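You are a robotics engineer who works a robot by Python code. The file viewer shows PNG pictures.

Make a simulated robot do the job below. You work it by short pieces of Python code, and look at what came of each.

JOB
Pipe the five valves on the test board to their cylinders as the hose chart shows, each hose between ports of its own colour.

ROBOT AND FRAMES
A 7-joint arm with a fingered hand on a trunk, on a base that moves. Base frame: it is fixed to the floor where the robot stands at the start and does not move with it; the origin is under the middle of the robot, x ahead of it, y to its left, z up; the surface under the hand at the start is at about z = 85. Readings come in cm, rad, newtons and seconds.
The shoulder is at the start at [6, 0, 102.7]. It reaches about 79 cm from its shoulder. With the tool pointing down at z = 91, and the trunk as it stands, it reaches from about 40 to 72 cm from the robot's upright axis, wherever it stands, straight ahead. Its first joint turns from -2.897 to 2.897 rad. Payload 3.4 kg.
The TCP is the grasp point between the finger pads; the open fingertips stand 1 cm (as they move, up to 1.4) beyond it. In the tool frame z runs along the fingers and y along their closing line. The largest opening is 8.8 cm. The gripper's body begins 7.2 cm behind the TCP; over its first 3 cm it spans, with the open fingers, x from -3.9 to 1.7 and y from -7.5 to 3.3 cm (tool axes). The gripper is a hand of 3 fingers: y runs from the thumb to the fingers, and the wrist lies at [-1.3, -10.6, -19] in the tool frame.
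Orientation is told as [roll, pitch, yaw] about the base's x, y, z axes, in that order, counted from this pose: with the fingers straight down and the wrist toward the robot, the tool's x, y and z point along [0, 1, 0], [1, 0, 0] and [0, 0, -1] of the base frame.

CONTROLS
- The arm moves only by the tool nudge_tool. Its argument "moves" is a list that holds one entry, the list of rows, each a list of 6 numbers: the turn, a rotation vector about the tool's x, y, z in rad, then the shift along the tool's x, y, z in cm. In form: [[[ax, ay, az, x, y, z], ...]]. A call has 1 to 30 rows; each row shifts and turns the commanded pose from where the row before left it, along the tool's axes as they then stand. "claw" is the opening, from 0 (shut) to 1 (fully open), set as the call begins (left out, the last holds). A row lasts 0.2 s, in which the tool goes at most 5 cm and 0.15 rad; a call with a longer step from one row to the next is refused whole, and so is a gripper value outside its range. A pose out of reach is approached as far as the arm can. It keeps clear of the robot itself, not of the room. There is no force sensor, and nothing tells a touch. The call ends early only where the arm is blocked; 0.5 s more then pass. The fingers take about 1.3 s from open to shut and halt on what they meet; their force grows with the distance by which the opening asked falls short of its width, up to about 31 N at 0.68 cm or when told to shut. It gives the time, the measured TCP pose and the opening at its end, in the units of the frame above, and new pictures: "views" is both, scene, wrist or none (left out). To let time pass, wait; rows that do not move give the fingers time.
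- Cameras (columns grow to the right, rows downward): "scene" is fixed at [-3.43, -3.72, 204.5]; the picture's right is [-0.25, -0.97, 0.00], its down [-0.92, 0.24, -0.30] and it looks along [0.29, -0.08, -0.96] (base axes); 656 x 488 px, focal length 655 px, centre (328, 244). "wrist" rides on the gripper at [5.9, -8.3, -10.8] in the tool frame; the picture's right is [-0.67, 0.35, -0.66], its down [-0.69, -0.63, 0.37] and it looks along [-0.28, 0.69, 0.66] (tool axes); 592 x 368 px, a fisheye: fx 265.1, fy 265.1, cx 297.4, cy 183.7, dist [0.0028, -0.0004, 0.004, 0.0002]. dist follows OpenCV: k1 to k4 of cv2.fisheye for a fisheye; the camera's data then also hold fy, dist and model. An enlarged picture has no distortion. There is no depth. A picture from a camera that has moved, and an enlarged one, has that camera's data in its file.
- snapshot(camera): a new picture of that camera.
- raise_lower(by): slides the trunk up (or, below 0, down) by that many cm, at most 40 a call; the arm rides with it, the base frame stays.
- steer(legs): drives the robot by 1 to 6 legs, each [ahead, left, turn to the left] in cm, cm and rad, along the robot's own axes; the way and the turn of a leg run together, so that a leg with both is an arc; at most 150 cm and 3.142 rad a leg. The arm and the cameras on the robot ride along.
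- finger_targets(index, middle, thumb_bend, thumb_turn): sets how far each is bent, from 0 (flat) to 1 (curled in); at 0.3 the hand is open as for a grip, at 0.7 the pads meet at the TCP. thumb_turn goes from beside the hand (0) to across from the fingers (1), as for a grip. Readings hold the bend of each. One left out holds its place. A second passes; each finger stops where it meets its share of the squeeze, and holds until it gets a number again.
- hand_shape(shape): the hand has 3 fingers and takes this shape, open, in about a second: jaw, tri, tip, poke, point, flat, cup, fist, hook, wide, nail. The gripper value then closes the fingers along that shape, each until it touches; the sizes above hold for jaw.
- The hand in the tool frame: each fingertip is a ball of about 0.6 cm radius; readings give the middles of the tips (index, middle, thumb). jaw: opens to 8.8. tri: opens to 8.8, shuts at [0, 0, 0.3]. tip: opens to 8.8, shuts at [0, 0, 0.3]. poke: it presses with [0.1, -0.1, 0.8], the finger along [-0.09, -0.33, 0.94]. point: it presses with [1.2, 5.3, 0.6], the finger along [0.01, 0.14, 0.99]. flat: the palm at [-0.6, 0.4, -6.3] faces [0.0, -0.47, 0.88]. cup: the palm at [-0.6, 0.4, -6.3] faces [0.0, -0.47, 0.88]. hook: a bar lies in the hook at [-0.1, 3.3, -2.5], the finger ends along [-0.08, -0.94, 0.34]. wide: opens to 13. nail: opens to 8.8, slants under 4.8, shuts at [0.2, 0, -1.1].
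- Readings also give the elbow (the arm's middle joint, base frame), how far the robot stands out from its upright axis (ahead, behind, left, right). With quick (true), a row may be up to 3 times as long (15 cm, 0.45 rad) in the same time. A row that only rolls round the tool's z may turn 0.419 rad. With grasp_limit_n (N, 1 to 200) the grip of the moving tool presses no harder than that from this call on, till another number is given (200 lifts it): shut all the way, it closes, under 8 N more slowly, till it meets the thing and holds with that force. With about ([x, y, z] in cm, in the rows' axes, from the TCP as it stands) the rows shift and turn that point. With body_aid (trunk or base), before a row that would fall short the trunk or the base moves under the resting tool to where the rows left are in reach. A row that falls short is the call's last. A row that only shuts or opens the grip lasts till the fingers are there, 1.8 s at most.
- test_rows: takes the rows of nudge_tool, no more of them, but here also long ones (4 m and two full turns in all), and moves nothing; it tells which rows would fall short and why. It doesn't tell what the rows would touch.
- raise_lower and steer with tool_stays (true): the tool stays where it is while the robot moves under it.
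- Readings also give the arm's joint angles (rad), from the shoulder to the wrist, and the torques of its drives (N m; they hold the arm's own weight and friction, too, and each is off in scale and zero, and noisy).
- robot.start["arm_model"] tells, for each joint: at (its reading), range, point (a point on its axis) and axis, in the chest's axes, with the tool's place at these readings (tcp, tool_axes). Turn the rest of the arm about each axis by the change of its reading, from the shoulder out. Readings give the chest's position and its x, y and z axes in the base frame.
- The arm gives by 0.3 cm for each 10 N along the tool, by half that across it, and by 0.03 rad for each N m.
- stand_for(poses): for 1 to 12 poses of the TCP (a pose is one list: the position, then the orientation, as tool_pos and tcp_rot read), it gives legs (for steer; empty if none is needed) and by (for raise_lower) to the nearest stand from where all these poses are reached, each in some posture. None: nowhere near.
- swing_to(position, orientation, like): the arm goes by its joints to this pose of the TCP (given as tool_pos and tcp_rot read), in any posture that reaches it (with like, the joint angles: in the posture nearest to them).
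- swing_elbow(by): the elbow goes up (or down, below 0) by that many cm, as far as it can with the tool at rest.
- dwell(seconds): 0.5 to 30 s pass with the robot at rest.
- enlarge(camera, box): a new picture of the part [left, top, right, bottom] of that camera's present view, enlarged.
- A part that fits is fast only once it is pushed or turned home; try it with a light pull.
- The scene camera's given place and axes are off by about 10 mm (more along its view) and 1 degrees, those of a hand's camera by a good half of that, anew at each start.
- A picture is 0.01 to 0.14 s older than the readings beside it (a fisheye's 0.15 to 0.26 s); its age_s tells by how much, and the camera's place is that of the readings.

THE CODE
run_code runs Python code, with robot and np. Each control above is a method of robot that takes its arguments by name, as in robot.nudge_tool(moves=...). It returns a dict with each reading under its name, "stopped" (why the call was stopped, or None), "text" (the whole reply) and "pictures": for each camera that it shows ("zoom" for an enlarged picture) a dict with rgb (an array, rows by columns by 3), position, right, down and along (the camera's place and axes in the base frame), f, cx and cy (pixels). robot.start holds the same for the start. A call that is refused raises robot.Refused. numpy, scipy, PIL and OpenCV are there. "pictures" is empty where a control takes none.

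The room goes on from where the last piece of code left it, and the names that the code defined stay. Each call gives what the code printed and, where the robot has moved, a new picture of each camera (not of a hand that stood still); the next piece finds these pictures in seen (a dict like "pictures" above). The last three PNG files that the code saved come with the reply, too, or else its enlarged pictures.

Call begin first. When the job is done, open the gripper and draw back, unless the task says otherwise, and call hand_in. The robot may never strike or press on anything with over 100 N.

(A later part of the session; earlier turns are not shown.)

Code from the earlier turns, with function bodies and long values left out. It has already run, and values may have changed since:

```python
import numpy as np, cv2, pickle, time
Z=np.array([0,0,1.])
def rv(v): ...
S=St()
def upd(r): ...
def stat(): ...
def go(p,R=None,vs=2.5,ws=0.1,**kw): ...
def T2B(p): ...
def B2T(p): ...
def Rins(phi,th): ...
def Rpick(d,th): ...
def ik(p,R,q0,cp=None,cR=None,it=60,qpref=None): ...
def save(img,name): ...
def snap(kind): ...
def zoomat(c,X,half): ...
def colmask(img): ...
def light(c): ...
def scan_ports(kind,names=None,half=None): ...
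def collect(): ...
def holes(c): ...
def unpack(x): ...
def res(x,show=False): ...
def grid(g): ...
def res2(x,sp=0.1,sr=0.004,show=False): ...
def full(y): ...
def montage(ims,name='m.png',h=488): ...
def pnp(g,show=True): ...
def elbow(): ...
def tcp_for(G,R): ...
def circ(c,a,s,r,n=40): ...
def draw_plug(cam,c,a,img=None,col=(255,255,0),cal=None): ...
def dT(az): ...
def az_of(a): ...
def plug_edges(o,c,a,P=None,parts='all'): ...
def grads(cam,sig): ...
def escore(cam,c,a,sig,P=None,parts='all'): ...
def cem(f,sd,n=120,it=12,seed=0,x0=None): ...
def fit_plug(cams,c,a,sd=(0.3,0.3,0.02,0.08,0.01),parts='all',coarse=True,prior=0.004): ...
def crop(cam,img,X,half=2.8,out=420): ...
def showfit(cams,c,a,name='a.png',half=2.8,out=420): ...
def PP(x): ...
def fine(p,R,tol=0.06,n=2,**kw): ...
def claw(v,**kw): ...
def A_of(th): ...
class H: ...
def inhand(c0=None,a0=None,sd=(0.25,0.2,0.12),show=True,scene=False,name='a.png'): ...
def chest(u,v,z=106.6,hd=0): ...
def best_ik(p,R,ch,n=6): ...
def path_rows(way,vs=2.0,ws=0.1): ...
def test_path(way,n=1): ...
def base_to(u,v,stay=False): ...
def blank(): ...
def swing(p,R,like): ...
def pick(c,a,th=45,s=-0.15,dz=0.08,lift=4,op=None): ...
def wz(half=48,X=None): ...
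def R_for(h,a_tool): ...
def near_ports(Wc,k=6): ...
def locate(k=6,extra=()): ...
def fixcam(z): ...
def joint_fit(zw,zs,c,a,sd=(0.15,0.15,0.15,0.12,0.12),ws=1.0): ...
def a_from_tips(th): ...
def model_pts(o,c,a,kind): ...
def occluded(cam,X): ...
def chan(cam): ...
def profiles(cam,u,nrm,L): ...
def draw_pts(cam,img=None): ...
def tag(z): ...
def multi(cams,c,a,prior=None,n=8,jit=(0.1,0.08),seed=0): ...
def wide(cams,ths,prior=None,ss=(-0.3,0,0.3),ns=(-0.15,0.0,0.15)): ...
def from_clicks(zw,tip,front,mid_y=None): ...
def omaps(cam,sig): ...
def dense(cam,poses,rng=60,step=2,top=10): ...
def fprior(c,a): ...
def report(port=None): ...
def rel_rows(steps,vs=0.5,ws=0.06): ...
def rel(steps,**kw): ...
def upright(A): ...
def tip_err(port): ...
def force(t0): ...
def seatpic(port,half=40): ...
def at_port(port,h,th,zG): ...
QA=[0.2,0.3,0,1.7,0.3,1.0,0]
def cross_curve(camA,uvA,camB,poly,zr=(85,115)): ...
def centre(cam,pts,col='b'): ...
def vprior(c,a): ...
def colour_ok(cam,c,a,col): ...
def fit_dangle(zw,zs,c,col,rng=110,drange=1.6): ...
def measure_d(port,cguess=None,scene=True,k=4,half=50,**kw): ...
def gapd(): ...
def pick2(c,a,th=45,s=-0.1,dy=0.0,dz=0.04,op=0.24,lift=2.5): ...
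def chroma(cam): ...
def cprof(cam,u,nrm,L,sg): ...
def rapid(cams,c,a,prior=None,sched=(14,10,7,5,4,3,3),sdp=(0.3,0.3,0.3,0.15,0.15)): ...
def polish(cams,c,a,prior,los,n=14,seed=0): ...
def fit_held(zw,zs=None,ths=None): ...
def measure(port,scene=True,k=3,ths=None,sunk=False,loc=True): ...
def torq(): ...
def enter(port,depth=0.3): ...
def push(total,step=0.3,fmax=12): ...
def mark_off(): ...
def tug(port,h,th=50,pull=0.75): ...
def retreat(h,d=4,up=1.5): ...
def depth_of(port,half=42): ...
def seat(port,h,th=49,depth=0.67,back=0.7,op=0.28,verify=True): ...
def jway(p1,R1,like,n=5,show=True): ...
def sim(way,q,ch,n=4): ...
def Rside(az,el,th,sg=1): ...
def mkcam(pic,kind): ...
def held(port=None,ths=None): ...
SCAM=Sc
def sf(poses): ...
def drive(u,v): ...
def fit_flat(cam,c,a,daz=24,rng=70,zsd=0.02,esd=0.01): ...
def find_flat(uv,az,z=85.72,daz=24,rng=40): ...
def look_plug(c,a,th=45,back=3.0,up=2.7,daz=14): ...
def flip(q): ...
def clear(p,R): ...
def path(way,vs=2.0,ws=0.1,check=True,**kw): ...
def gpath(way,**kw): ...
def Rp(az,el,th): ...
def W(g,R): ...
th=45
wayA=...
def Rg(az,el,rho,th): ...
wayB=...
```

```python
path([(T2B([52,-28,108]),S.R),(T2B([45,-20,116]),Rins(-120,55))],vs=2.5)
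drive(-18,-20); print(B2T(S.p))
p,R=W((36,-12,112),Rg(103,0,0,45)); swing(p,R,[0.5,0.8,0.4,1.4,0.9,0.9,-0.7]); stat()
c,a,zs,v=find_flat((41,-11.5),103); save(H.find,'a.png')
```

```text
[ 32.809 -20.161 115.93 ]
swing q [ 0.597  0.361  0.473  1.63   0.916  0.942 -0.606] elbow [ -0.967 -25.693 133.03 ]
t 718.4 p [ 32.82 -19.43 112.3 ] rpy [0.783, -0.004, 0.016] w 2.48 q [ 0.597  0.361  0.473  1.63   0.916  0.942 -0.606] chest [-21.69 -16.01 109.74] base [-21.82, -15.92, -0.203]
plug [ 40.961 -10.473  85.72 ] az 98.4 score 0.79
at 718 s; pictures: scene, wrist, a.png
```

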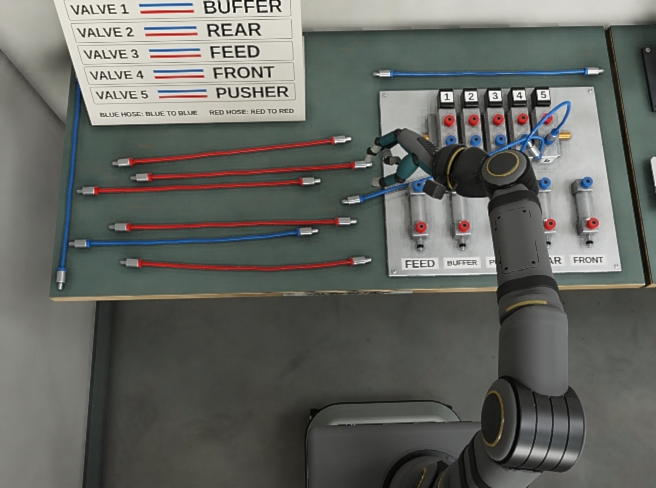

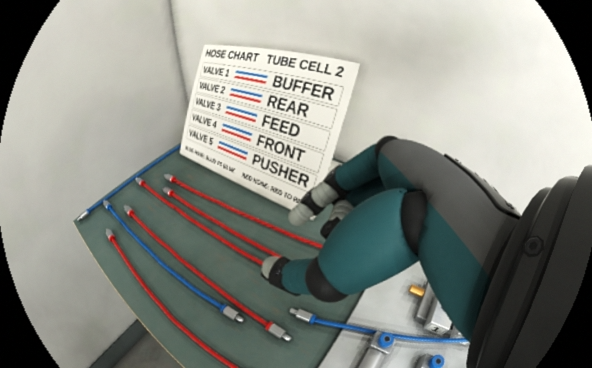

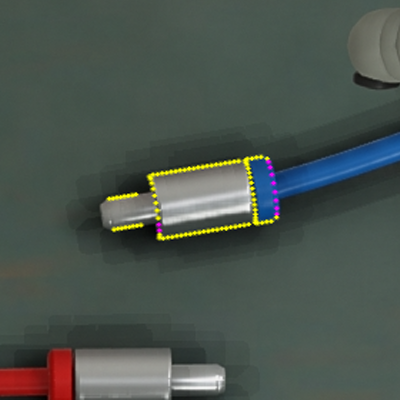

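```python
H.col='b'; drive(-11,-20); th=44
c1,a1,v=look_plug(c,a,th); save(H.look,'a.png'); stat()
```

```text
wrist fit [ 41.169 -10.453  85.723] az 98.8 score 0.85 shift [0.208 0.02  0.003]
t 723.8 p [ 38.01 -21.77  88.73] rpy [0.766, 0.0, -0.059] w 2.48 q [ 0.7    0.855  0.545  1.843  1.241  0.532 -1.374] chest [-15.02 -17.31 109.86] base [-15.29, -17.3, -0.21]
at 724 s; pictures: scene, wrist, a.png
```

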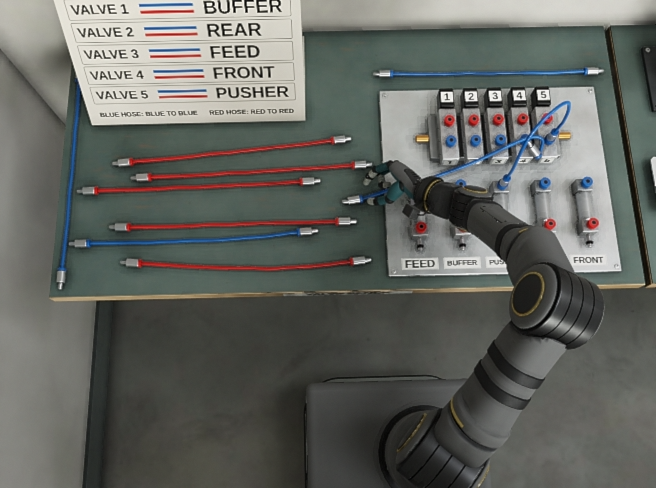

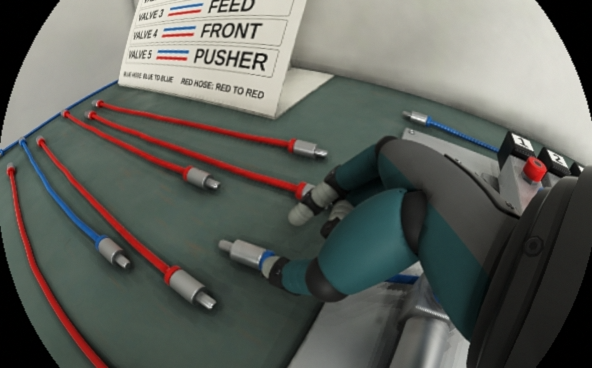

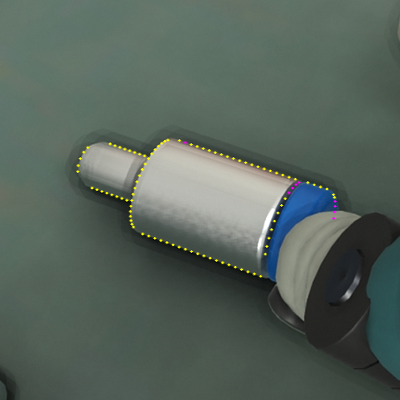

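```python
ok=pick2(c1,a1,th); print(ok,S.tips)
if ok: held(); save(H.img,'a.png')
```

```text
pick err [ 0.062 -0.035  0.031] tip gaps 2.32 2.26 2.10 mid [0.14  0.05  0.485]
True [[-0.03  1.1   0.42]
 [-0.71 -0.36 -4.69]
 [ 0.1  -0.99  0.32]]
t731 score 0.74/0.00 th 42.0 ay -0.09 c [0.102 0.104 0.133] dtip -0.00 axis [-0.248  0.968  0.032]
at 731 s; pictures: scene, wrist, a.png
```

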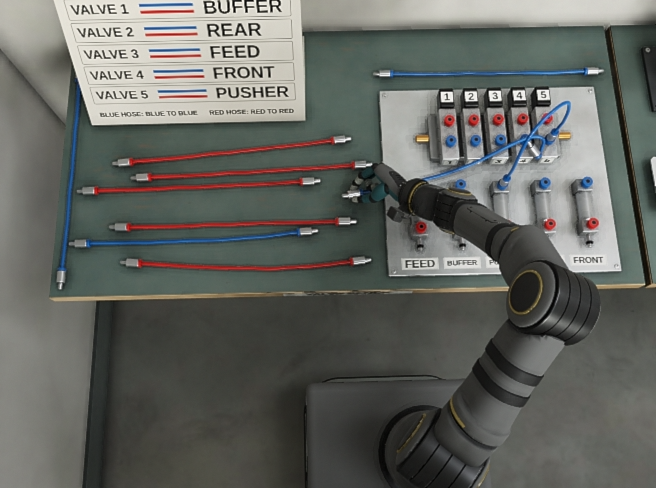

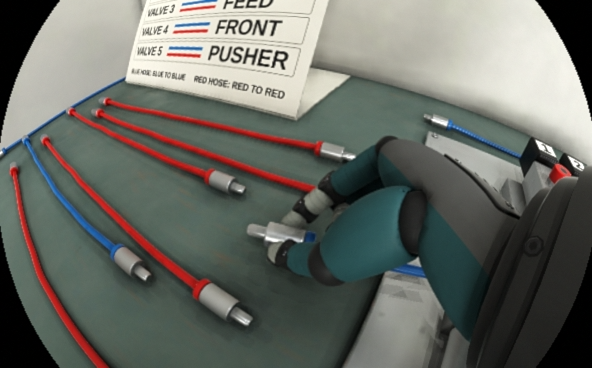

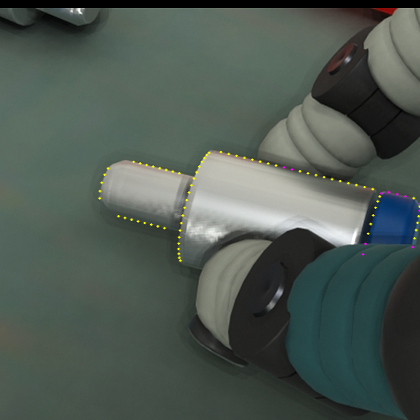

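```python
th=42; t0=torq()
gpath([((43,-11.5,100),Rg(103,12,0,th)),((45.5,-17,116),Rg(100,30,0,th)),((47,-18,124),Rg(98,35,0,th))],vs=2.0); print(gapd()); stat()
zs=zoomat(SCAM,T2B([48,-36,97]),110); save(zs['rgb'],'a.png')
```

```text
1.943939299463849
t 735.4 p [ 42.13 -27.84 124.17] rpy [1.345, -0.002, -0.065] w 0.42 q [ 0.737  0.623  0.534  1.203  1.134  1.264 -0.271] chest [-15.03 -17.31 109.93] base [-15.29, -17.3, -0.21]
at 736 s; pictures: scene, wrist, a.png
```

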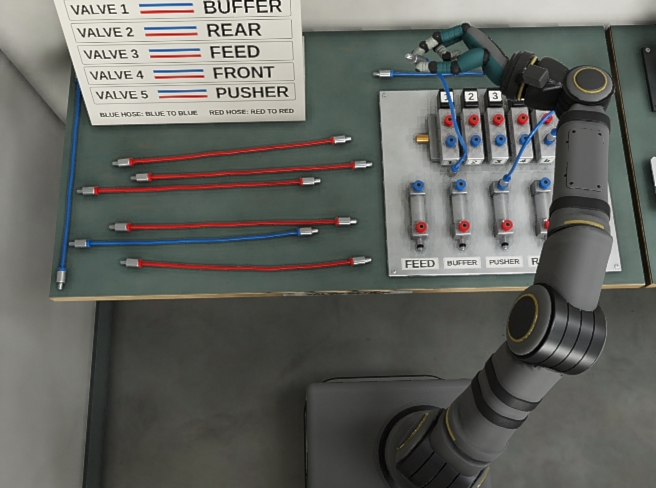

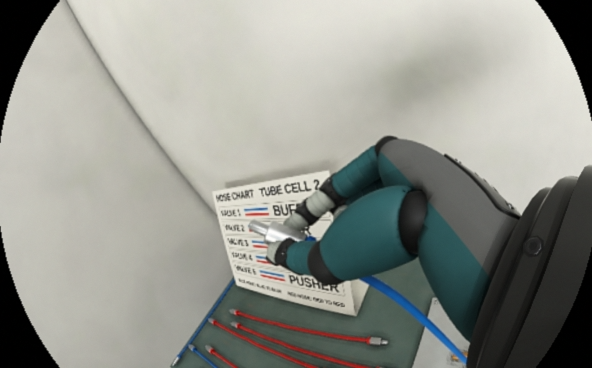

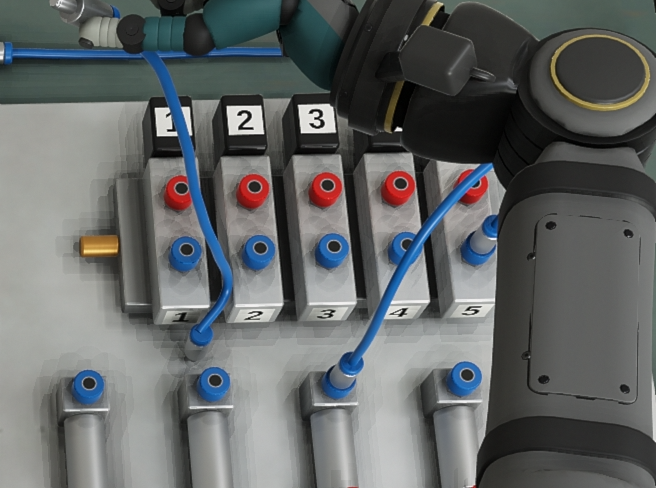

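```python
gpath([((47,-17,131),Rg(95,30,0,th)),((48,-2,131),Rg(80,25,5,th))],vs=2.0); print(gapd()); stat()
held(); save(H.img,'b.png')
zs=zoomat(SCAM,T2B([45,-12,97]),110); save(zs['rgb'],'a.png')
way=[W((50,-4,129),Rg(45,10,15,th)),W((50,-4,126),Rg(15,-5,25,th)),W((49,-10,118),Rg(-15,-30,45,th))]
print(test_path(way))
```

```text
2.0857852238425703
t 739.5 p [ 46.64 -12.   130.87] rpy [1.177, -0.08, -0.423] w 0.45 q [ 0.443  0.183  0.583  1.487  1.079  0.539 -0.002] chest [-15.04 -17.26 109.93] base [-15.29, -17.3, -0.21]
t740 score 0.71/0.00 th 29.9 ay 0.01 c [0.017 0.129 0.165] dtip 0.00 axis [0.129 0.782 0.61 ]
TEST: would fall short: row 9 (row 9: the arm is stretched; short by 1.5 cm and 0.122 rad; no clear posture reaches the last pose from here; it does with the base 10.0 cm ahead and 0.0 to the left; it does with the tool turned by [0.367, -0.279, 0.244] rad about the base axes; with body_aid the robot looks for a place from which the rows are in reach)
fingertips at the last pose, as now bent (base frame): [[45.8, -20.9, 118.6], [44.9, -16.7, 122.0], [45.9, -19.2, 117.4]]
False
at 744 s; pictures: scene, wrist, b.png, a.png
```

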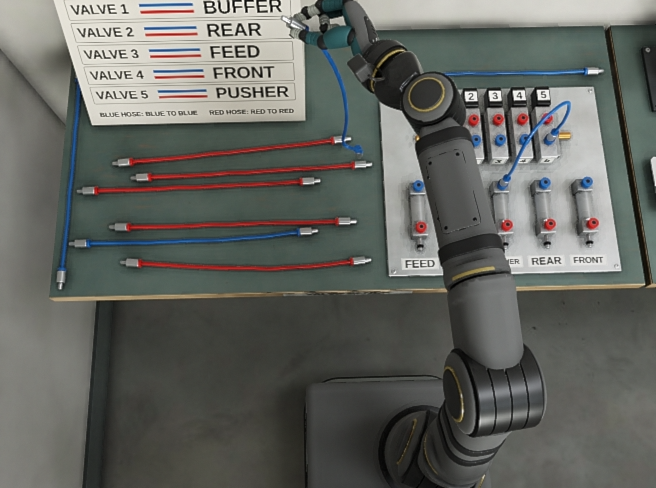

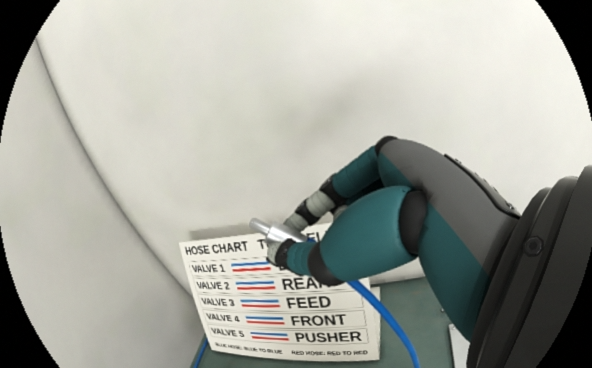

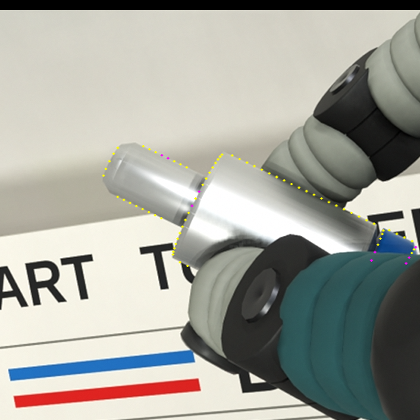

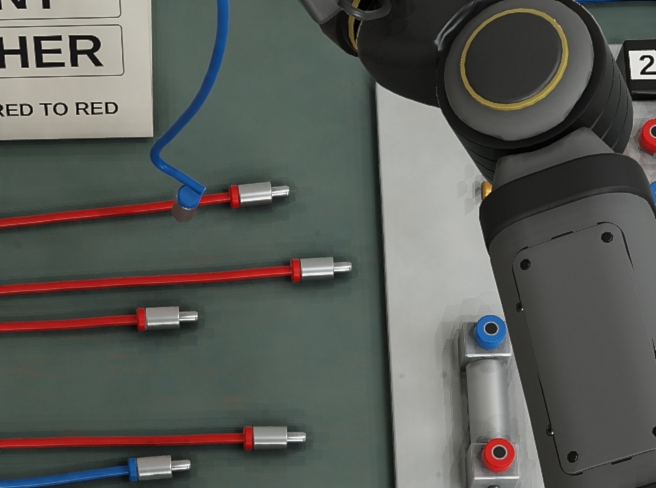

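```python
th=45
wayC=[W((46,15,129),Rg(45,5,10,th)),W((46,15,127),Rg(0,0,10,th)),W((46,14,122),Rg(-35,0,10,th)),W((44,0,104),Rg(-50,0,5,th)),W((41.5,-10,90),Rg(-55,0,0,th)),W((41.5,-11,86),Rg(-55,0,0,th))]
for b in [(-11,0,110),(-11,10,110)]:
    ch=chest(*b); print(b); sim(wayC,S.q,ch)
```

```text
(-11, 0, 110)
[ 45.816  14.856 129.14 ] q [ 0.35  -0.045  0.723  1.644 -0.787  0.566  1.887] err 0.00 elbow [ -2.829   1.598 136.154] wrist [ 26.173  13.027 138.355]
[ 45.781  15.028 127.16 ] q [-0.232  0.562  0.734  1.003 -1.484  1.76   2.424] err 0.00 elbow [ 10.149   5.855 130.702] wrist [ 31.462  27.623 137.666]
[ 45.837  14.149 122.16 ] q [-0.58   0.929  0.238  0.482 -1.351  2.007  2.581] err 4.27 elbow [ 13.754  13.139 122.937] wrist [ 37.329  31.769 131.522]
[ 43.87    0.177 104.162] q [-0.649  0.917 -0.509  1.103 -0.534  1.652  2.997] err 3.25 elbow [ 13.999  12.201 123.492] wrist [ 43.581  18.623 115.732]
[41.374 -9.82  90.163] q [-0.772  1.226 -0.929  1.412 -0.04   1.148  2.97 ] err 0.02 elbow [ 15.041  15.56  116.892] wrist [ 41.833   7.98  102.703]
[ 41.374 -10.82   86.163] q [-0.83   1.478 -1.113  1.372  0.291  1.121  2.828] err 0.01 elbow [ 14.923  17.114 110.938] wrist [41.831  6.978 98.699]
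(-11, 10, 110)
[ 45.816  14.856 129.14 ] q [ 0.67  -0.171  0.678  1.743 -0.057  0.379  1.148] err 0.00 elbow [ -4.999  12.755 136.14 ] wrist [ 26.172  13.028 138.351]
[ 45.781  15.028 127.16 ] q [ 1.769 -0.531  1.788  1.348 -0.469  1.101  2.096] err 0.00 elbow [  1.08   22.837 132.11 ] wrist [ 31.458  27.625 137.664]
[ 45.837  14.149 122.16 ] q [ 2.303 -1.046  1.794  0.657 -0.065  1.779  2.252] err 0.01 elbow [ 12.879  24.754 122.416] wrist [ 41.32   32.678 132.66 ]
[ 43.87    0.177 104.162] q [ 2.264 -1.238  1.785  1.307  0.146  1.33   2.515] err 0.01 elbow [ 13.523  26.925 117.85 ] wrist [ 43.575  18.623 115.726]
[41.374 -9.82  90.163] q [ 2.438 -1.439  1.926  1.452  0.327  0.988  2.623] err 0.01 elbow [ 16.954  24.298 112.267] wrist [ 41.826   7.977 102.699]
[ 41.374 -10.82   86.163] q [ 2.511 -1.466  2.029  1.399  0.258  0.936  2.724] err 0.35 elbow [ 17.918  22.844 111.238] wrist [41.888  7.019 98.925]
at 744 s; pictures: none, as the robot has not moved
```

```python
wayC=[W((47,18,129),Rg(50,20,10,th)),W((48,18,126),Rg(15,10,15,th)),W((48,14,118),Rg(-5,0,15,th)),W((45,0,101),Rg(-20,-5,10,th)),W((43,-9,90),Rg(-30,-5,0,th)),W((43,-10,86),Rg(-30,-5,0,th))]
for b in [(-11,0,110),(-14,4,110)]:
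    ch=chest(*b); print(b); sim(wayC,S.q,ch)
```

```text
(-11, 0, 110)
[ 46.811  17.818 129.076] q [ 1.17  -0.307  1.352  1.784 -0.132  0.105  1.614] err 0.02 elbow [ -4.627   7.843 135.075] wrist [ 26.201  12.854 134.045]
[ 47.754  17.978 126.117] q [ 1.614 -0.975  1.481  1.346  0.033  0.844  1.979] err 0.00 elbow [ -0.593  21.159 124.901] wrist [ 29.076  26.911 132.853]
[ 47.785  14.061 118.157] q [ 1.854 -1.116  1.613  1.128  0.058  1.239  2.079] err 0.00 elbow [  4.92   21.512 121.338] wrist [ 34.691  28.721 127.522]
[ 44.818   0.096 101.179] q [ 1.902 -1.229  1.776  1.604  0.155  0.958  2.27 ] err 0.00 elbow [  6.312  22.276 118.091] wrist [ 36.58   16.499 112.892]
[42.823 -8.898 90.181] q [ 2.108 -1.319  1.945  1.719  0.342  0.725  2.385] err 0.00 elbow [ 10.871  20.258 115.293] wrist [ 36.705   6.851 103.916]
[42.823 -9.898 86.181] q [ 2.154 -1.408  2.002  1.687  0.387  0.67   2.416] err 0.01 elbow [ 11.952  19.872 112.849] wrist [36.705  5.851 99.917]
(-14, 4, 110)
[ 46.811  17.818 129.076] q [-0.142  0.025  0.115  1.717 -1.206  0.182  2.409] err 0.03 elbow [ -3.958   4.908 135.97 ] wrist [ 26.206  12.851 134.064]
[ 47.754  17.978 126.117] q [-0.404  0.362  0.202  1.336 -1.379  1.184  2.564] err 0.01 elbow [  3.179   9.431 133.185] wrist [ 29.079  26.913 132.857]
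[ 47.785  14.061 118.157] q [-0.472  0.63   0.091  1.101 -1.232  1.492  2.545] err 0.00 elbow [  8.059  12.452 129.048] wrist [ 34.696  28.722 127.525]
[ 44.818   0.096 101.179] q [-0.357  0.68  -0.112  1.514 -1.084  1.219  2.914] err 0.01 elbow [ 10.029  10.238 128.127] wrist [ 36.588  16.499 112.895]
[42.823 -8.898 90.181] q [-0.48   0.927 -0.551  1.583 -0.704  0.794  2.999] err 0.02 elbow [ 12.93   12.797 123.303] wrist [ 36.715   6.853 103.924]
[42.823 -9.898 86.181] q [-0.625  1.163 -0.796  1.545 -0.328  0.651  2.828] err 0.02 elbow [ 13.663  16.504 118.138] wrist [36.711  5.853 99.92 ]
at 744 s; pictures: none, as the robot has not moved
```

```python
drive(-14,2); print(B2T(S.p),gapd())
gpath([((47,20,129),Rg(50,20,10,th)),((48,20,127),Rg(15,10,15,th))],vs=1.5); stat(); print(gapd())
zs=zoomat(SCAM,T2B([42,18,95]),130); save(zs['rgb'],'a.png')
```

```text
[ 45.358  19.709 130.93 ] 1.9116746585127922
t 752.9 p [ 50.84   9.67 127.15] rpy [0.967, -0.252, -1.567] w 0.41 q [-0.85   0.476 -0.342  1.15  -1.107  1.15   2.456] chest [-13.3    4.84 109.77] base [-13.23, 5.01, -0.21]
1.8776847445724216
at 753 s; pictures: scene, wrist, a.png
```

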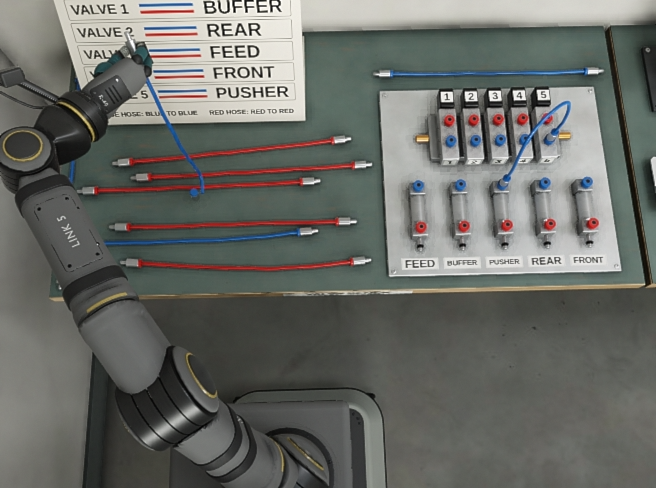

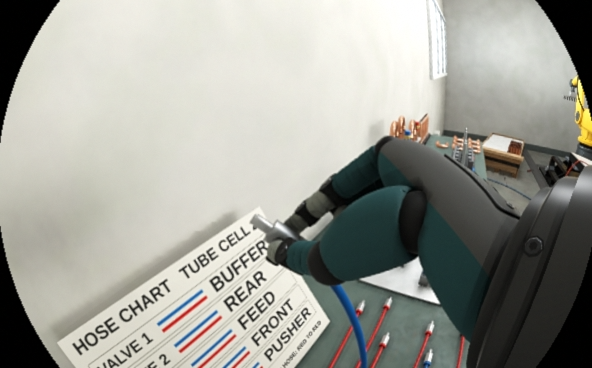

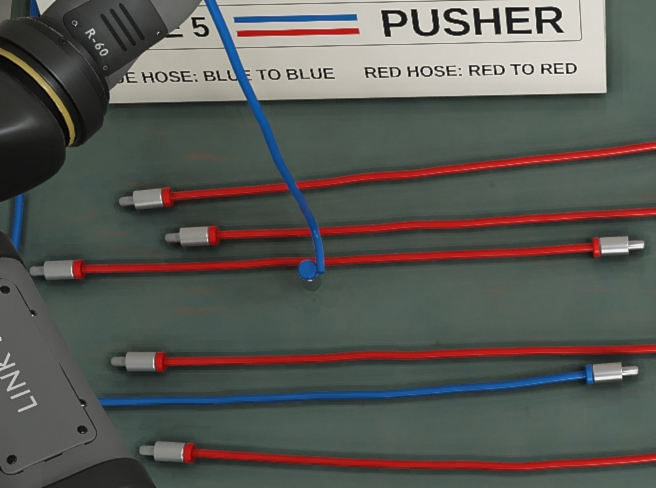

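```python
gpath([((47,17,120),Rg(5,5,15,th)),((46,10,112),Rg(-5,0,15,th)),((44.5,-1,100),Rg(-15,-10,10,th)),((43,-9,90),Rg(-25,-15,0,th))],vs=1.6); stat(); print(gapd())
held(ths=np.arange(-10,46,2)); 
zs=zoomat(SCAM,T2B([42,8,88]),150); save(zs['rgb'],'a.png'); save(H.img,'b.png')
```

```text
t 764.3 p [ 40.12 -17.73  90.15] rpy [0.521, -0.005, -2.207] w 0.41 q [-0.33   0.852 -0.358  1.532 -0.73   0.885  2.775] chest [-13.29   4.83 109.93] base [-13.23, 5.01, -0.21]
2.033076486510038
t764 score 0.77/0.00 th 15.5 ay 0.10 c [ 0.096 -0.005  0.204] dtip 0.00 axis [ 0.832 -0.496  0.249]
at 764 s; pictures: scene, wrist, a.png, b.png
```

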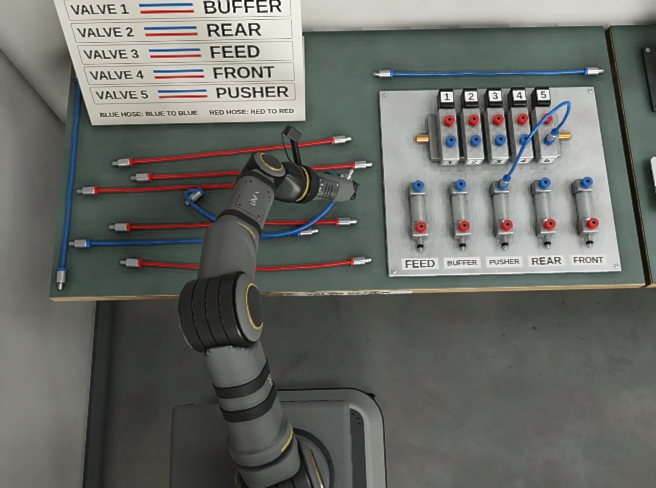

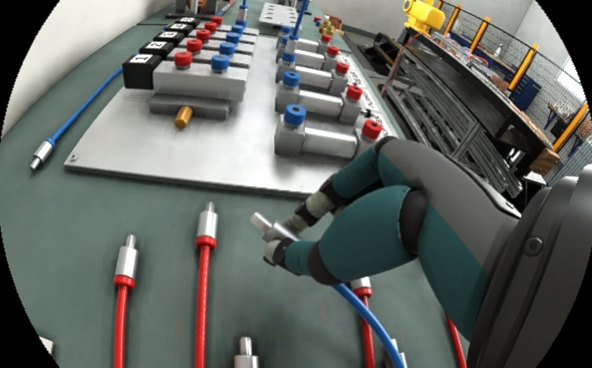

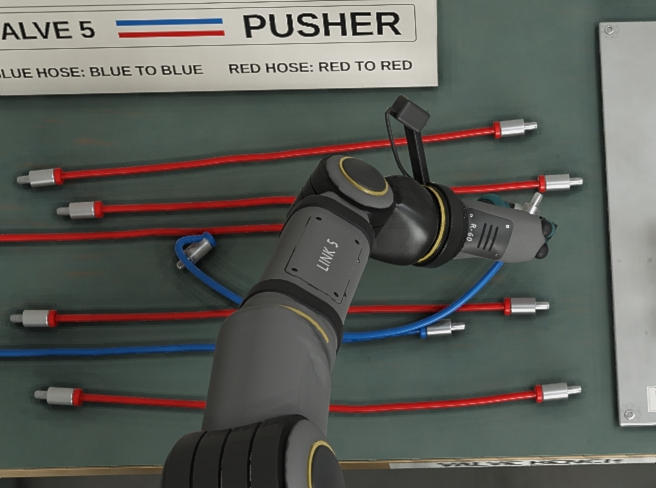

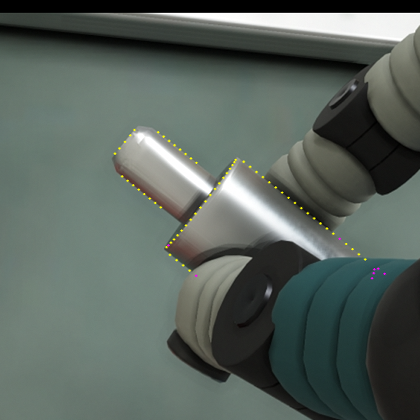

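```python
gpath([((42.6,-11,88.3),Rg(-24,0,0,47)),((42.6,-11,86.6),Rg(-24,0,0,47))],vs=0.8); stat(); print(gapd(),S.tips)
claw(0,grasp_limit_n=5); t0=torq()
gpath([((42.6,-11,85.8),Rg(-24,0,0,47))],vs=0.2); print(force(t0),gapd(),S.tips)
held(ths=np.arange(10,60,2)); save(H.img,'b.png'); print(B2T(H.C))
```

```text
t 766.3 p [ 39.27 -19.38  86.84] rpy [0.829, 0.002, -2.199] w 0.4 q [-0.799  1.223 -0.923  1.712 -0.358  0.445  2.981] chest [-13.3    4.84 109.9 ] base [-13.23, 5.01, -0.21]
1.989321492368692 [[-0.01  0.98  0.39]
 [-0.58 -0.14 -4.99]
 [ 0.26 -0.99  0.33]]
[-1.397 -0.104  0.599] 1.6454786537661317 [[ 0.04  0.78  0.24]
 [-0.71 -0.28 -4.62]
 [ 0.16 -0.86  0.3 ]]
t769 score 0.47/0.00 th 36.6 ay -0.01 c [-0.33  -0.009 -0.163] dtip -0.00 axis [ 0.899 -0.397  0.182]
[ 42.34  -10.74   85.866]
at 769 s; pictures: scene, wrist, b.png
```

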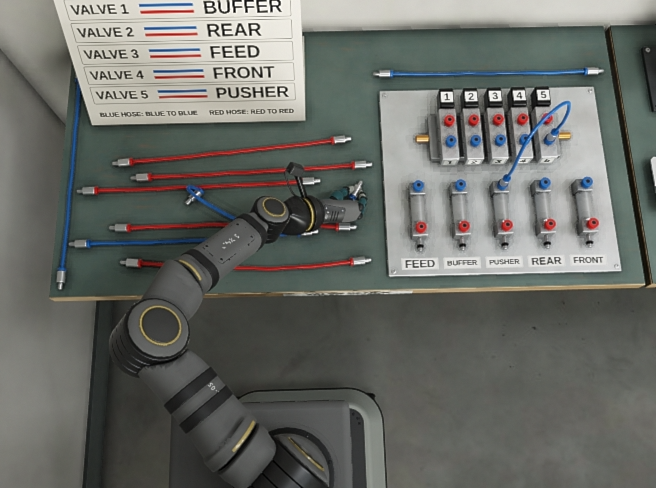

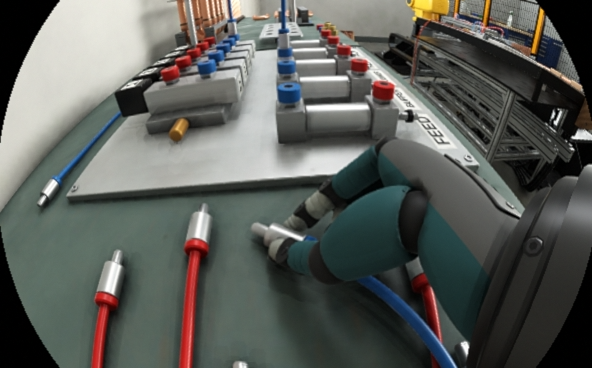

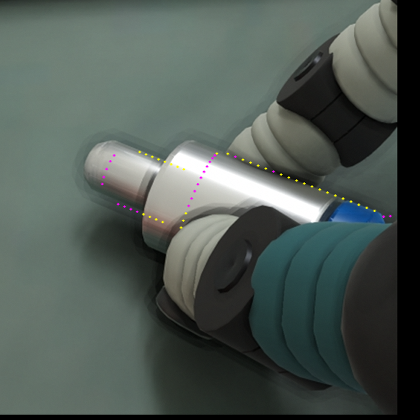

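```python
claw(0.26,grasp_limit_n=200); go(S.p+Z*2.7-dT(-24)*2.0,S.R,vs=0.8)
Wc=snap('wrist'); z=zoomat(Wc,T2B([42.6,-11,85.7]),80); zs=zoomat(SCAM,T2B([42,4,86]),130); montage([z['rgb'],zs['rgb']],'b.png',520)
```

```text
at 772 s; pictures: scene, wrist, b.png
```

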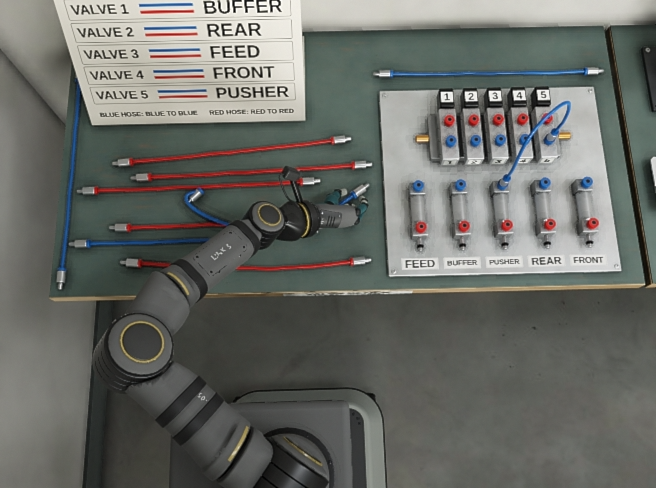

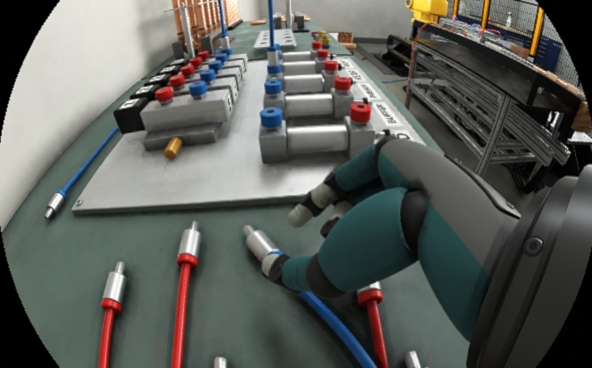

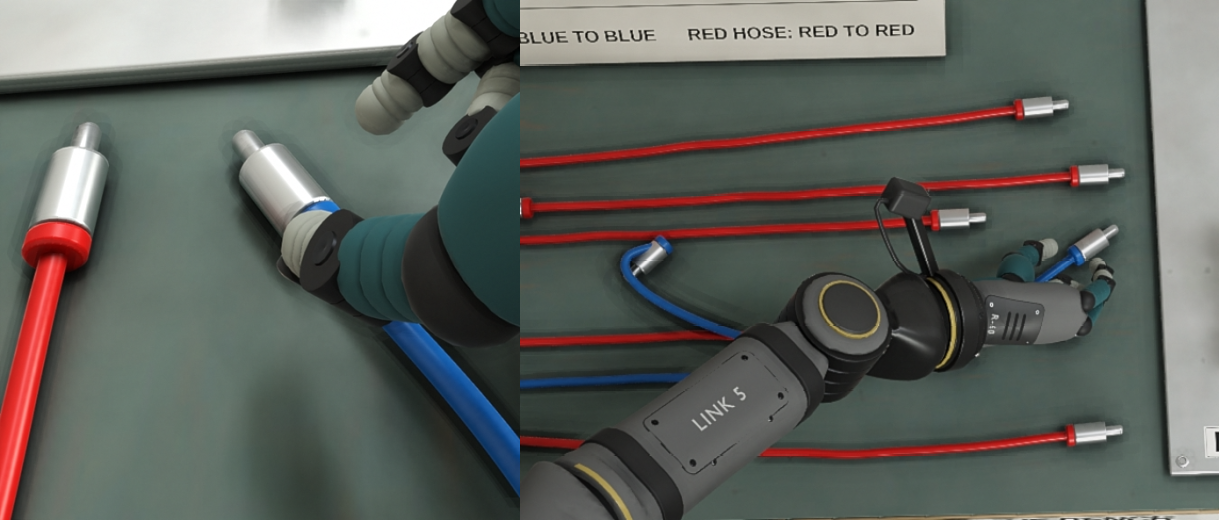

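```python
c,a,zs,v=find_flat((43.7,-12.4),-55); th=47
c1,a1,v=look_plug(c,a,th); montage([H.find,H.look],'a.png',400); stat(); print(elbow())
```

```text
plug [ 42.834 -11.678  85.72 ] az -55.4 score 0.63
wrist fit [ 42.659 -11.774  85.726] az -55.6 score 0.71 shift [-0.175 -0.096  0.006]
t 773.4 p [ 38.14 -17.36  88.7 ] rpy [0.818, -0.005, -2.751] w 2.17 q [-0.71   1.405 -1.037  1.222  0.115  1.201  2.909] chest [-13.24   4.8  109.9 ] base [-13.23, 5.01, -0.21]
[ 13.404  16.441 112.65 ]
at 773 s; pictures: scene, wrist, a.png
```

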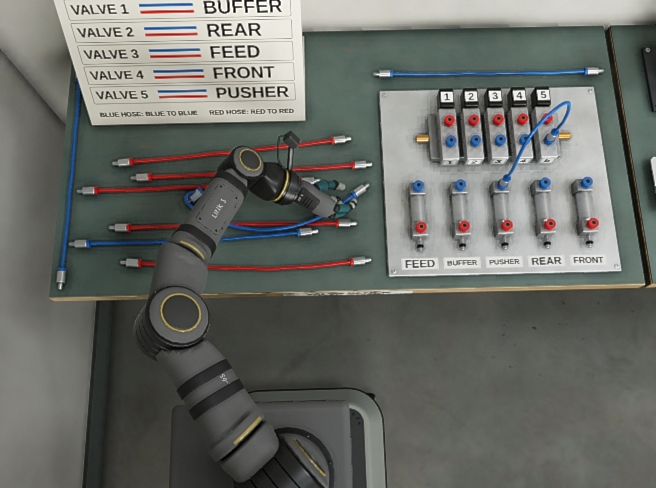

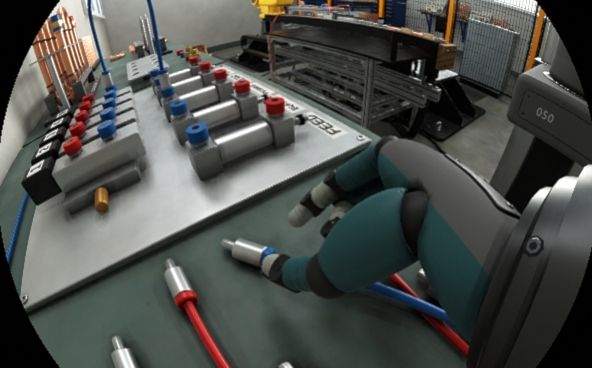

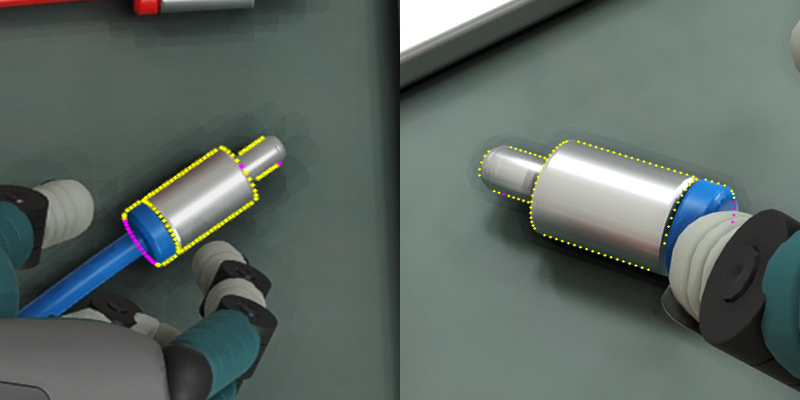

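```python
wayD=[(tcp_for(c1,Rpick(a1,47)),Rpick(a1,47)),W((43,-11.5,92),Rg(-55,-20,20,47)),W((43,-11,100),Rg(-58,-55,70,47))]
sim(wayD,S.q,(S.cp,S.cR))
for p,R in wayD: print('cam',B2T(p+R@np.array([5.9,-8.3,-10.8])))
print(test_path(wayD))
q=ik(*wayD[-1],S.q)[0]; print(q)
wayE=[W((50.5,-33,100),Rg(-58,-55,70,47)),W((52,-38,99),Rins(-142,47)),W((50.1,-42.5,95),Rins(-142,47)),W((50.1,-42.5,93),Rins(-142,49))]
sim(wayE,q,chest(-6,-20,110))
```

```text
[ 42.532 -11.588  85.881] q [-0.652  1.593 -1.187  1.091  0.34   1.211  2.824] err 0.01 elbow [ 14.682  15.235 108.039] wrist [42.941  6.556 97.911]
[ 42.951 -11.337  92.214] q [-0.401  1.54  -1.204  0.653  0.229  1.657  2.338] err 0.01 elbow [ 17.342   9.23  109.47 ] wrist [ 48.012   5.924 104.477]
[ 43.078 -10.85  100.214] q [-0.373  1.478 -1.186  0.524 -0.097  1.705  1.276] err 0.02 elbow [ 17.517   8.523 111.03 ] wrist [ 48.696   8.28  108.954]
cam [47.197 -3.706 97.562]
cam [ 52.12   -3.87  101.186]
cam [ 51.965   0.998 101.206]
True
[-0.337  1.414 -0.931  0.525 -0.342  1.718  1.337]
[ 50.578 -32.85  100.214] q [-0.382  1.388 -0.943  0.617 -0.336  1.678  1.352] err 0.01 elbow [ 25.198 -12.937 112.774] wrist [ 56.204 -13.72  108.952]
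[ 52.122 -37.905  99.225] q [-0.256  1.159 -0.741  0.814 -0.293  1.284  0.64 ] err 0.00 elbow [ 24.72  -15.995 118.121] wrist [ 55.073 -22.164 113.975]
[ 50.222 -42.405  95.225] q [-0.236  1.157 -0.752  0.994 -0.306  1.094  0.676] err 0.00 elbow [ 24.779 -16.521 118.186] wrist [ 53.174 -26.664 109.975]
[ 50.216 -42.41   93.23 ] q [-0.234  1.17  -0.739  1.026 -0.297  1.04   0.715] err 0.00 elbow [ 24.884 -16.493 117.849] wrist [ 52.757 -26.991 108.391]
at 773 s; pictures: scene, wrist
```

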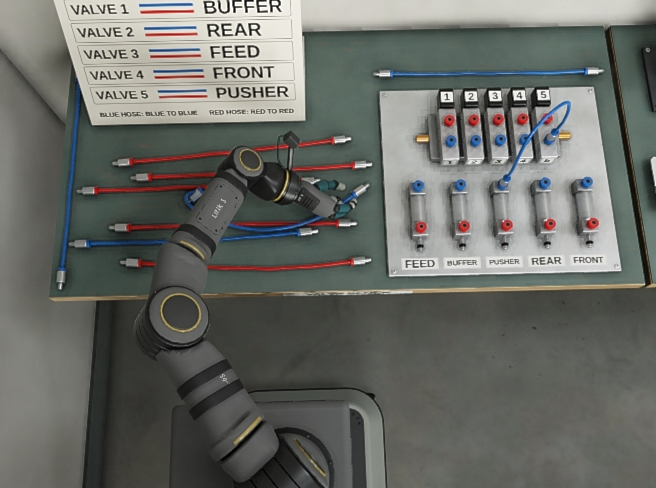

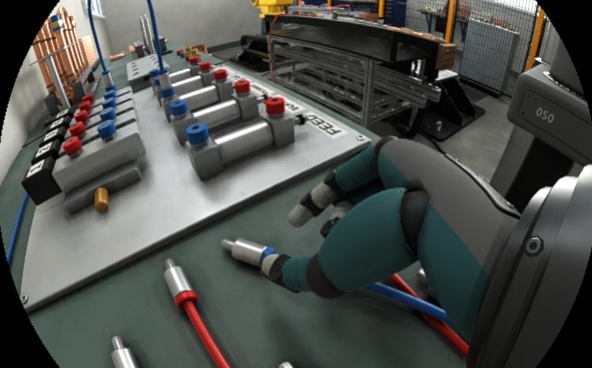

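```python
ok=pick2(c1,a1,47); print(ok,S.tips)
if ok:
    path(wayD[1:],vs=2.0,ws=0.13)
    drive(-13,-11); drive(-6,-20); print(B2T(S.p),gapd()); held(); save(H.img,'a.png'); stat()
```

```text
pick err [-0.1   -0.086  0.009] tip gaps 2.19 2.29 2.14 mid [ 0.1   -0.205  0.345]
True [[ 0.05  0.89  0.38]
 [-0.7  -0.26 -4.78]
 [ 0.15 -1.25  0.36]]
[ 51.189 -32.727 100.05 ] 1.953740003173401
t786 score 0.76/0.00 th 30.9 ay 0.07 c [ 0.065 -0.088  0.126] dtip -0.00 axis [ 0.564 -0.456 -0.689]
t 786.2 p [ 43.33 -42.59 100.05] rpy [-0.516, -0.577, -1.633] w 0.52 q [-0.332  1.445 -0.99   0.487 -0.291  1.728  1.323] chest [-10.11 -18.38 109.93] base [-10.31, -18.59, -0.207]
at 787 s; pictures: scene, wrist, a.png
```

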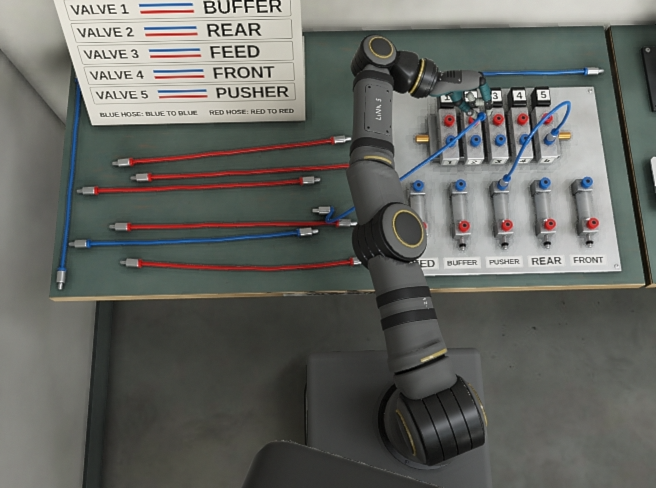

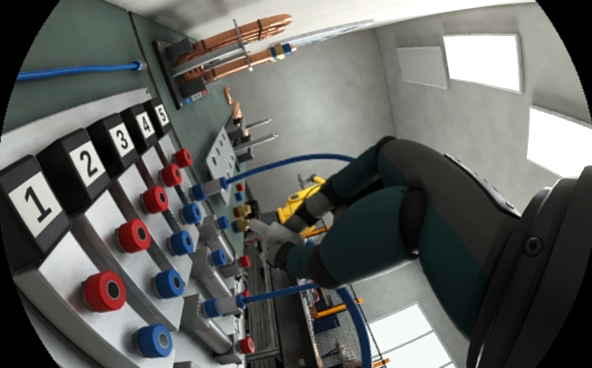

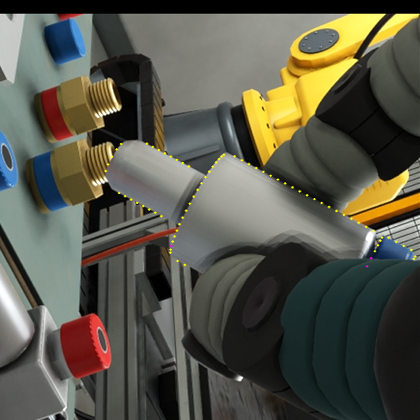

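```python
gpath([((52,-38,99),Rins(-122,42))],vs=1.5,ws=0.1); held(); print(gapd())
upd(robot.dwell(seconds=2)); held(); print(gapd())
Wc=snap('wrist'); zs=zoomat(SCAM,T2B([47,-28,95]),130); montage([H.img,zs['rgb']],'a.png',488)
```

```text
t793 score 0.37/0.00 th 6.9 ay 0.00 c [ 0.444 -0.167 -0.296] dtip 0.00 axis [ 0.306  0.486 -0.818]
2.166771792321471
t798 score 0.37/0.00 th -17.3 ay 0.02 c [ 0.308 -0.119 -0.408] dtip 0.00 axis [ 0.474  0.718 -0.509]
2.1025936364404796
at 801 s; pictures: scene, wrist, a.png
```

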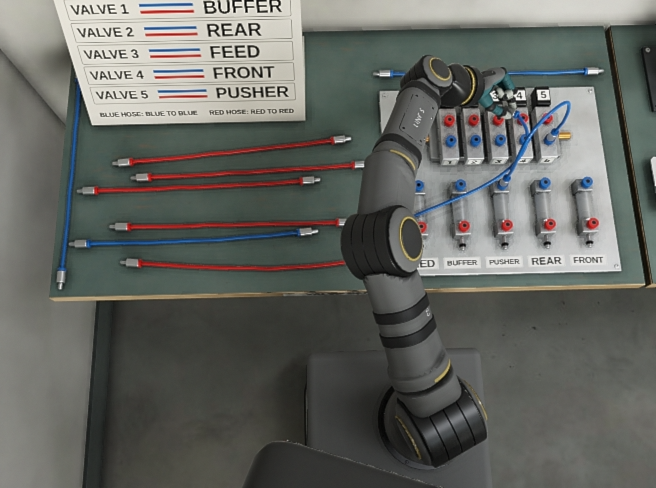

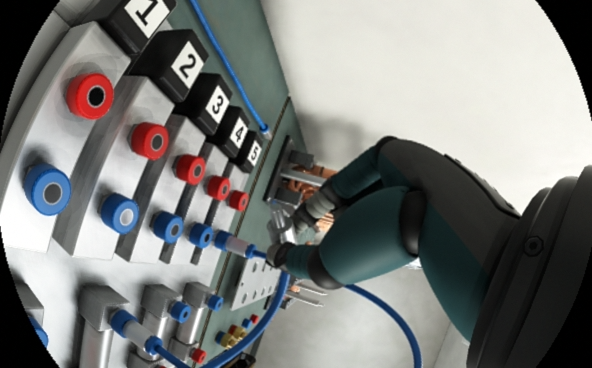

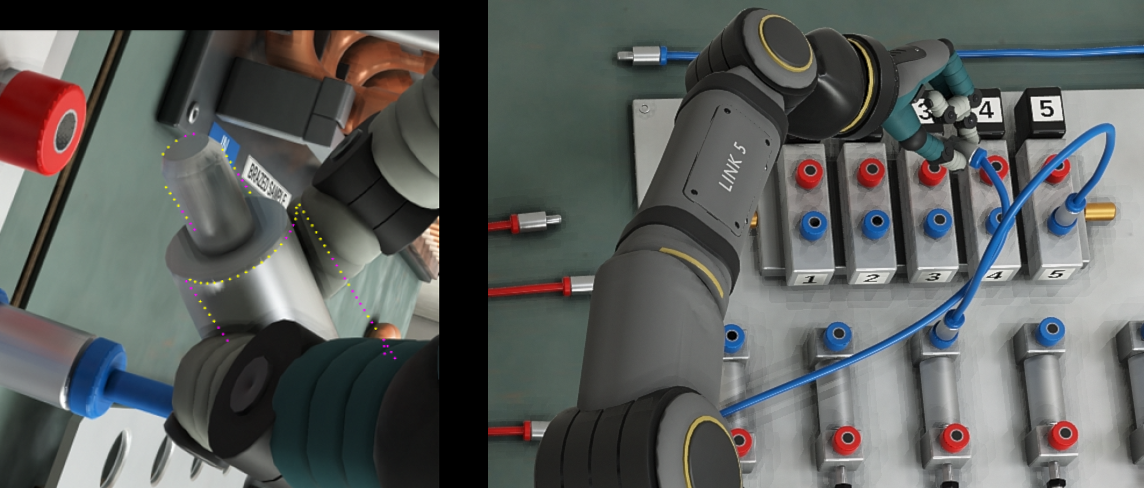

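```python
import subprocess
print(subprocess.run("grep -n 'hand_shape' lib*.py; tail -c 600 printed.txt",shell=True,capture_output=True,text=True).stdout)
wayF=[W((50,-34,108),Rins(-130,55)),W((47,-28,122),Rg(-50,5,50,15)),W((46,-26,129),Rg(-50,15,40,15))]
sim(wayF,S.q,(S.cp,S.cR)); print(test_path(wayF))
q=ik(*wayF[-1],S.q)[0]
wayG=[W((43,16,129),Rg(-50,15,40,15)),W((42.5,12,116),Rg(-60,5,25,10)),W((42,-1,99),Rg(-65,0,10,10)),W((41.5,-9,87),Rg(-70,0,0,10))]
sim(wayG,q,chest(-9,20,110))
```

```text
[ 50.078 -33.906 108.244] q [-0.506  0.735 -0.816  1.242 -0.34   1.071  0.532] err 0.00 elbow [ 17.932 -12.9   127.685] wrist [ 48.301 -19.559 124.521]
[ 47.068 -27.783 122.151] q [-0.376  1.293 -1.344  0.335 -0.45   1.961  1.56 ] err 9.07 elbow [ 24.633 -13.827 116.327] wrist [ 54.768  -9.13  123.14 ]
[ 46.024 -25.778 129.157] q [-0.438  1.155 -1.425  0.335 -0.399  1.947  1.655] err 9.61 elbow [ 23.111 -12.879 119.992] wrist [ 51.635  -7.034 131.342]
TEST: would fall short: row 9, 10, 11 (row 9: joint 6 at its end (1 is at the shoulder); short by 1.9 cm and 0.209 rad; no clear posture reaches the last pose from here; it does with the base 20.0 cm ahead and 0.0 to the left; with body_aid the robot looks for a place from which the rows are in reach)
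fingertips at the last pose, as now bent (base frame): [[39.0, -35.3, 129.5], [41.2, -30.8, 131.9], [40.5, -34.8, 128.3]]
False
[ 43.024  16.222 129.157] q [-0.329  1.188 -1.489  0.081 -0.317  2.007  1.595] err 12.17 elbow [ 21.132  24.567 119.475] wrist [ 48.235  34.794 131.197]
[ 42.542  12.147 116.226] q [-0.173  1.247 -1.258  0.081  0.049  2.007  1.96 ] err 18.03 elbow [ 22.278  21.042 117.299] wrist [ 51.217  26.972 127.494]
[42.004 -0.903 99.255] q [-0.063  1.288 -0.972  0.576  0.175  1.919  2.231] err 16.13 elbow [ 22.738  18.736 115.432] wrist [ 52.424   8.977 115.615]
[41.47  -8.919 87.259] q [ 0.16   1.468 -0.893  0.518  0.319  1.648  2.33 ] err 0.01 elbow [ 22.433  13.175 110.552] wrist [ 49.849  -1.027 105.739]
at 804 s; pictures: scene, wrist
```

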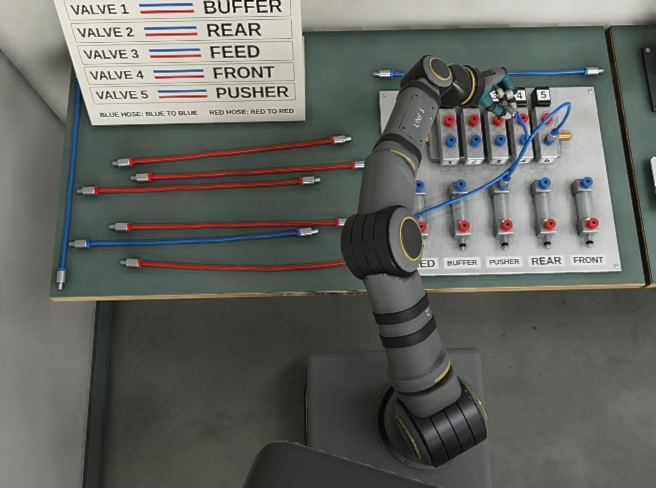

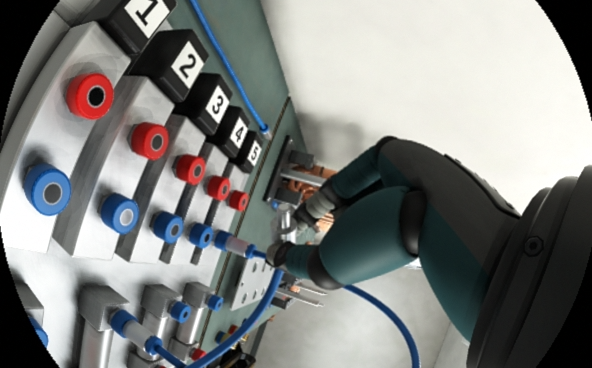

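```python
wayF=[W((49,-33,108),Rg(40,-70,15,45)),W((46,-25,120),Rg(35,-20,10,45)),W((45,-18,129),Rg(30,25,5,45))]
sim(wayF,S.q,(S.cp,S.cR)); ok=test_path(wayF); print(ok)
if ok:
    path(wayF,vs=2.0); stat(); print(gapd())
    zs=zoomat(SCAM,T2B([43,-20,97]),130); save(zs['rgb'],'a.png')
```

```text
[ 49.029 -32.921 108.26 ] q [-0.666  0.546 -0.901  1.538 -0.404  0.814  0.656] err 0.00 elbow [ 13.64  -12.672 131.1  ] wrist [ 43.359 -20.101 124.917]
[ 45.86  -25.064 120.225] q [-1.108 -0.298 -0.942  1.874 -0.985  0.822  1.576] err 0.00 elbow [ -0.108 -26.428 135.439] wrist [ 30.554 -20.404 134.99 ]
[ 44.762 -18.121 129.054] q [-0.75  -0.485 -0.458  2.153 -1.577  0.572  2.767] err 0.01 elbow [ -5.891 -27.622 134.427] wrist [ 23.477 -16.978 133.49 ]
True
t 814.0 p [ 40.08 -27.12 129.14] rpy [1.221, -0.084, -1.289] w 0.6 q [-0.744 -0.478 -0.459  2.145 -1.569  0.564  2.754] chest [-10.17 -18.45 109.81] base [-10.32, -18.58, -0.207]
1.9616319736382766
at 814 s; pictures: scene, wrist, a.png
```

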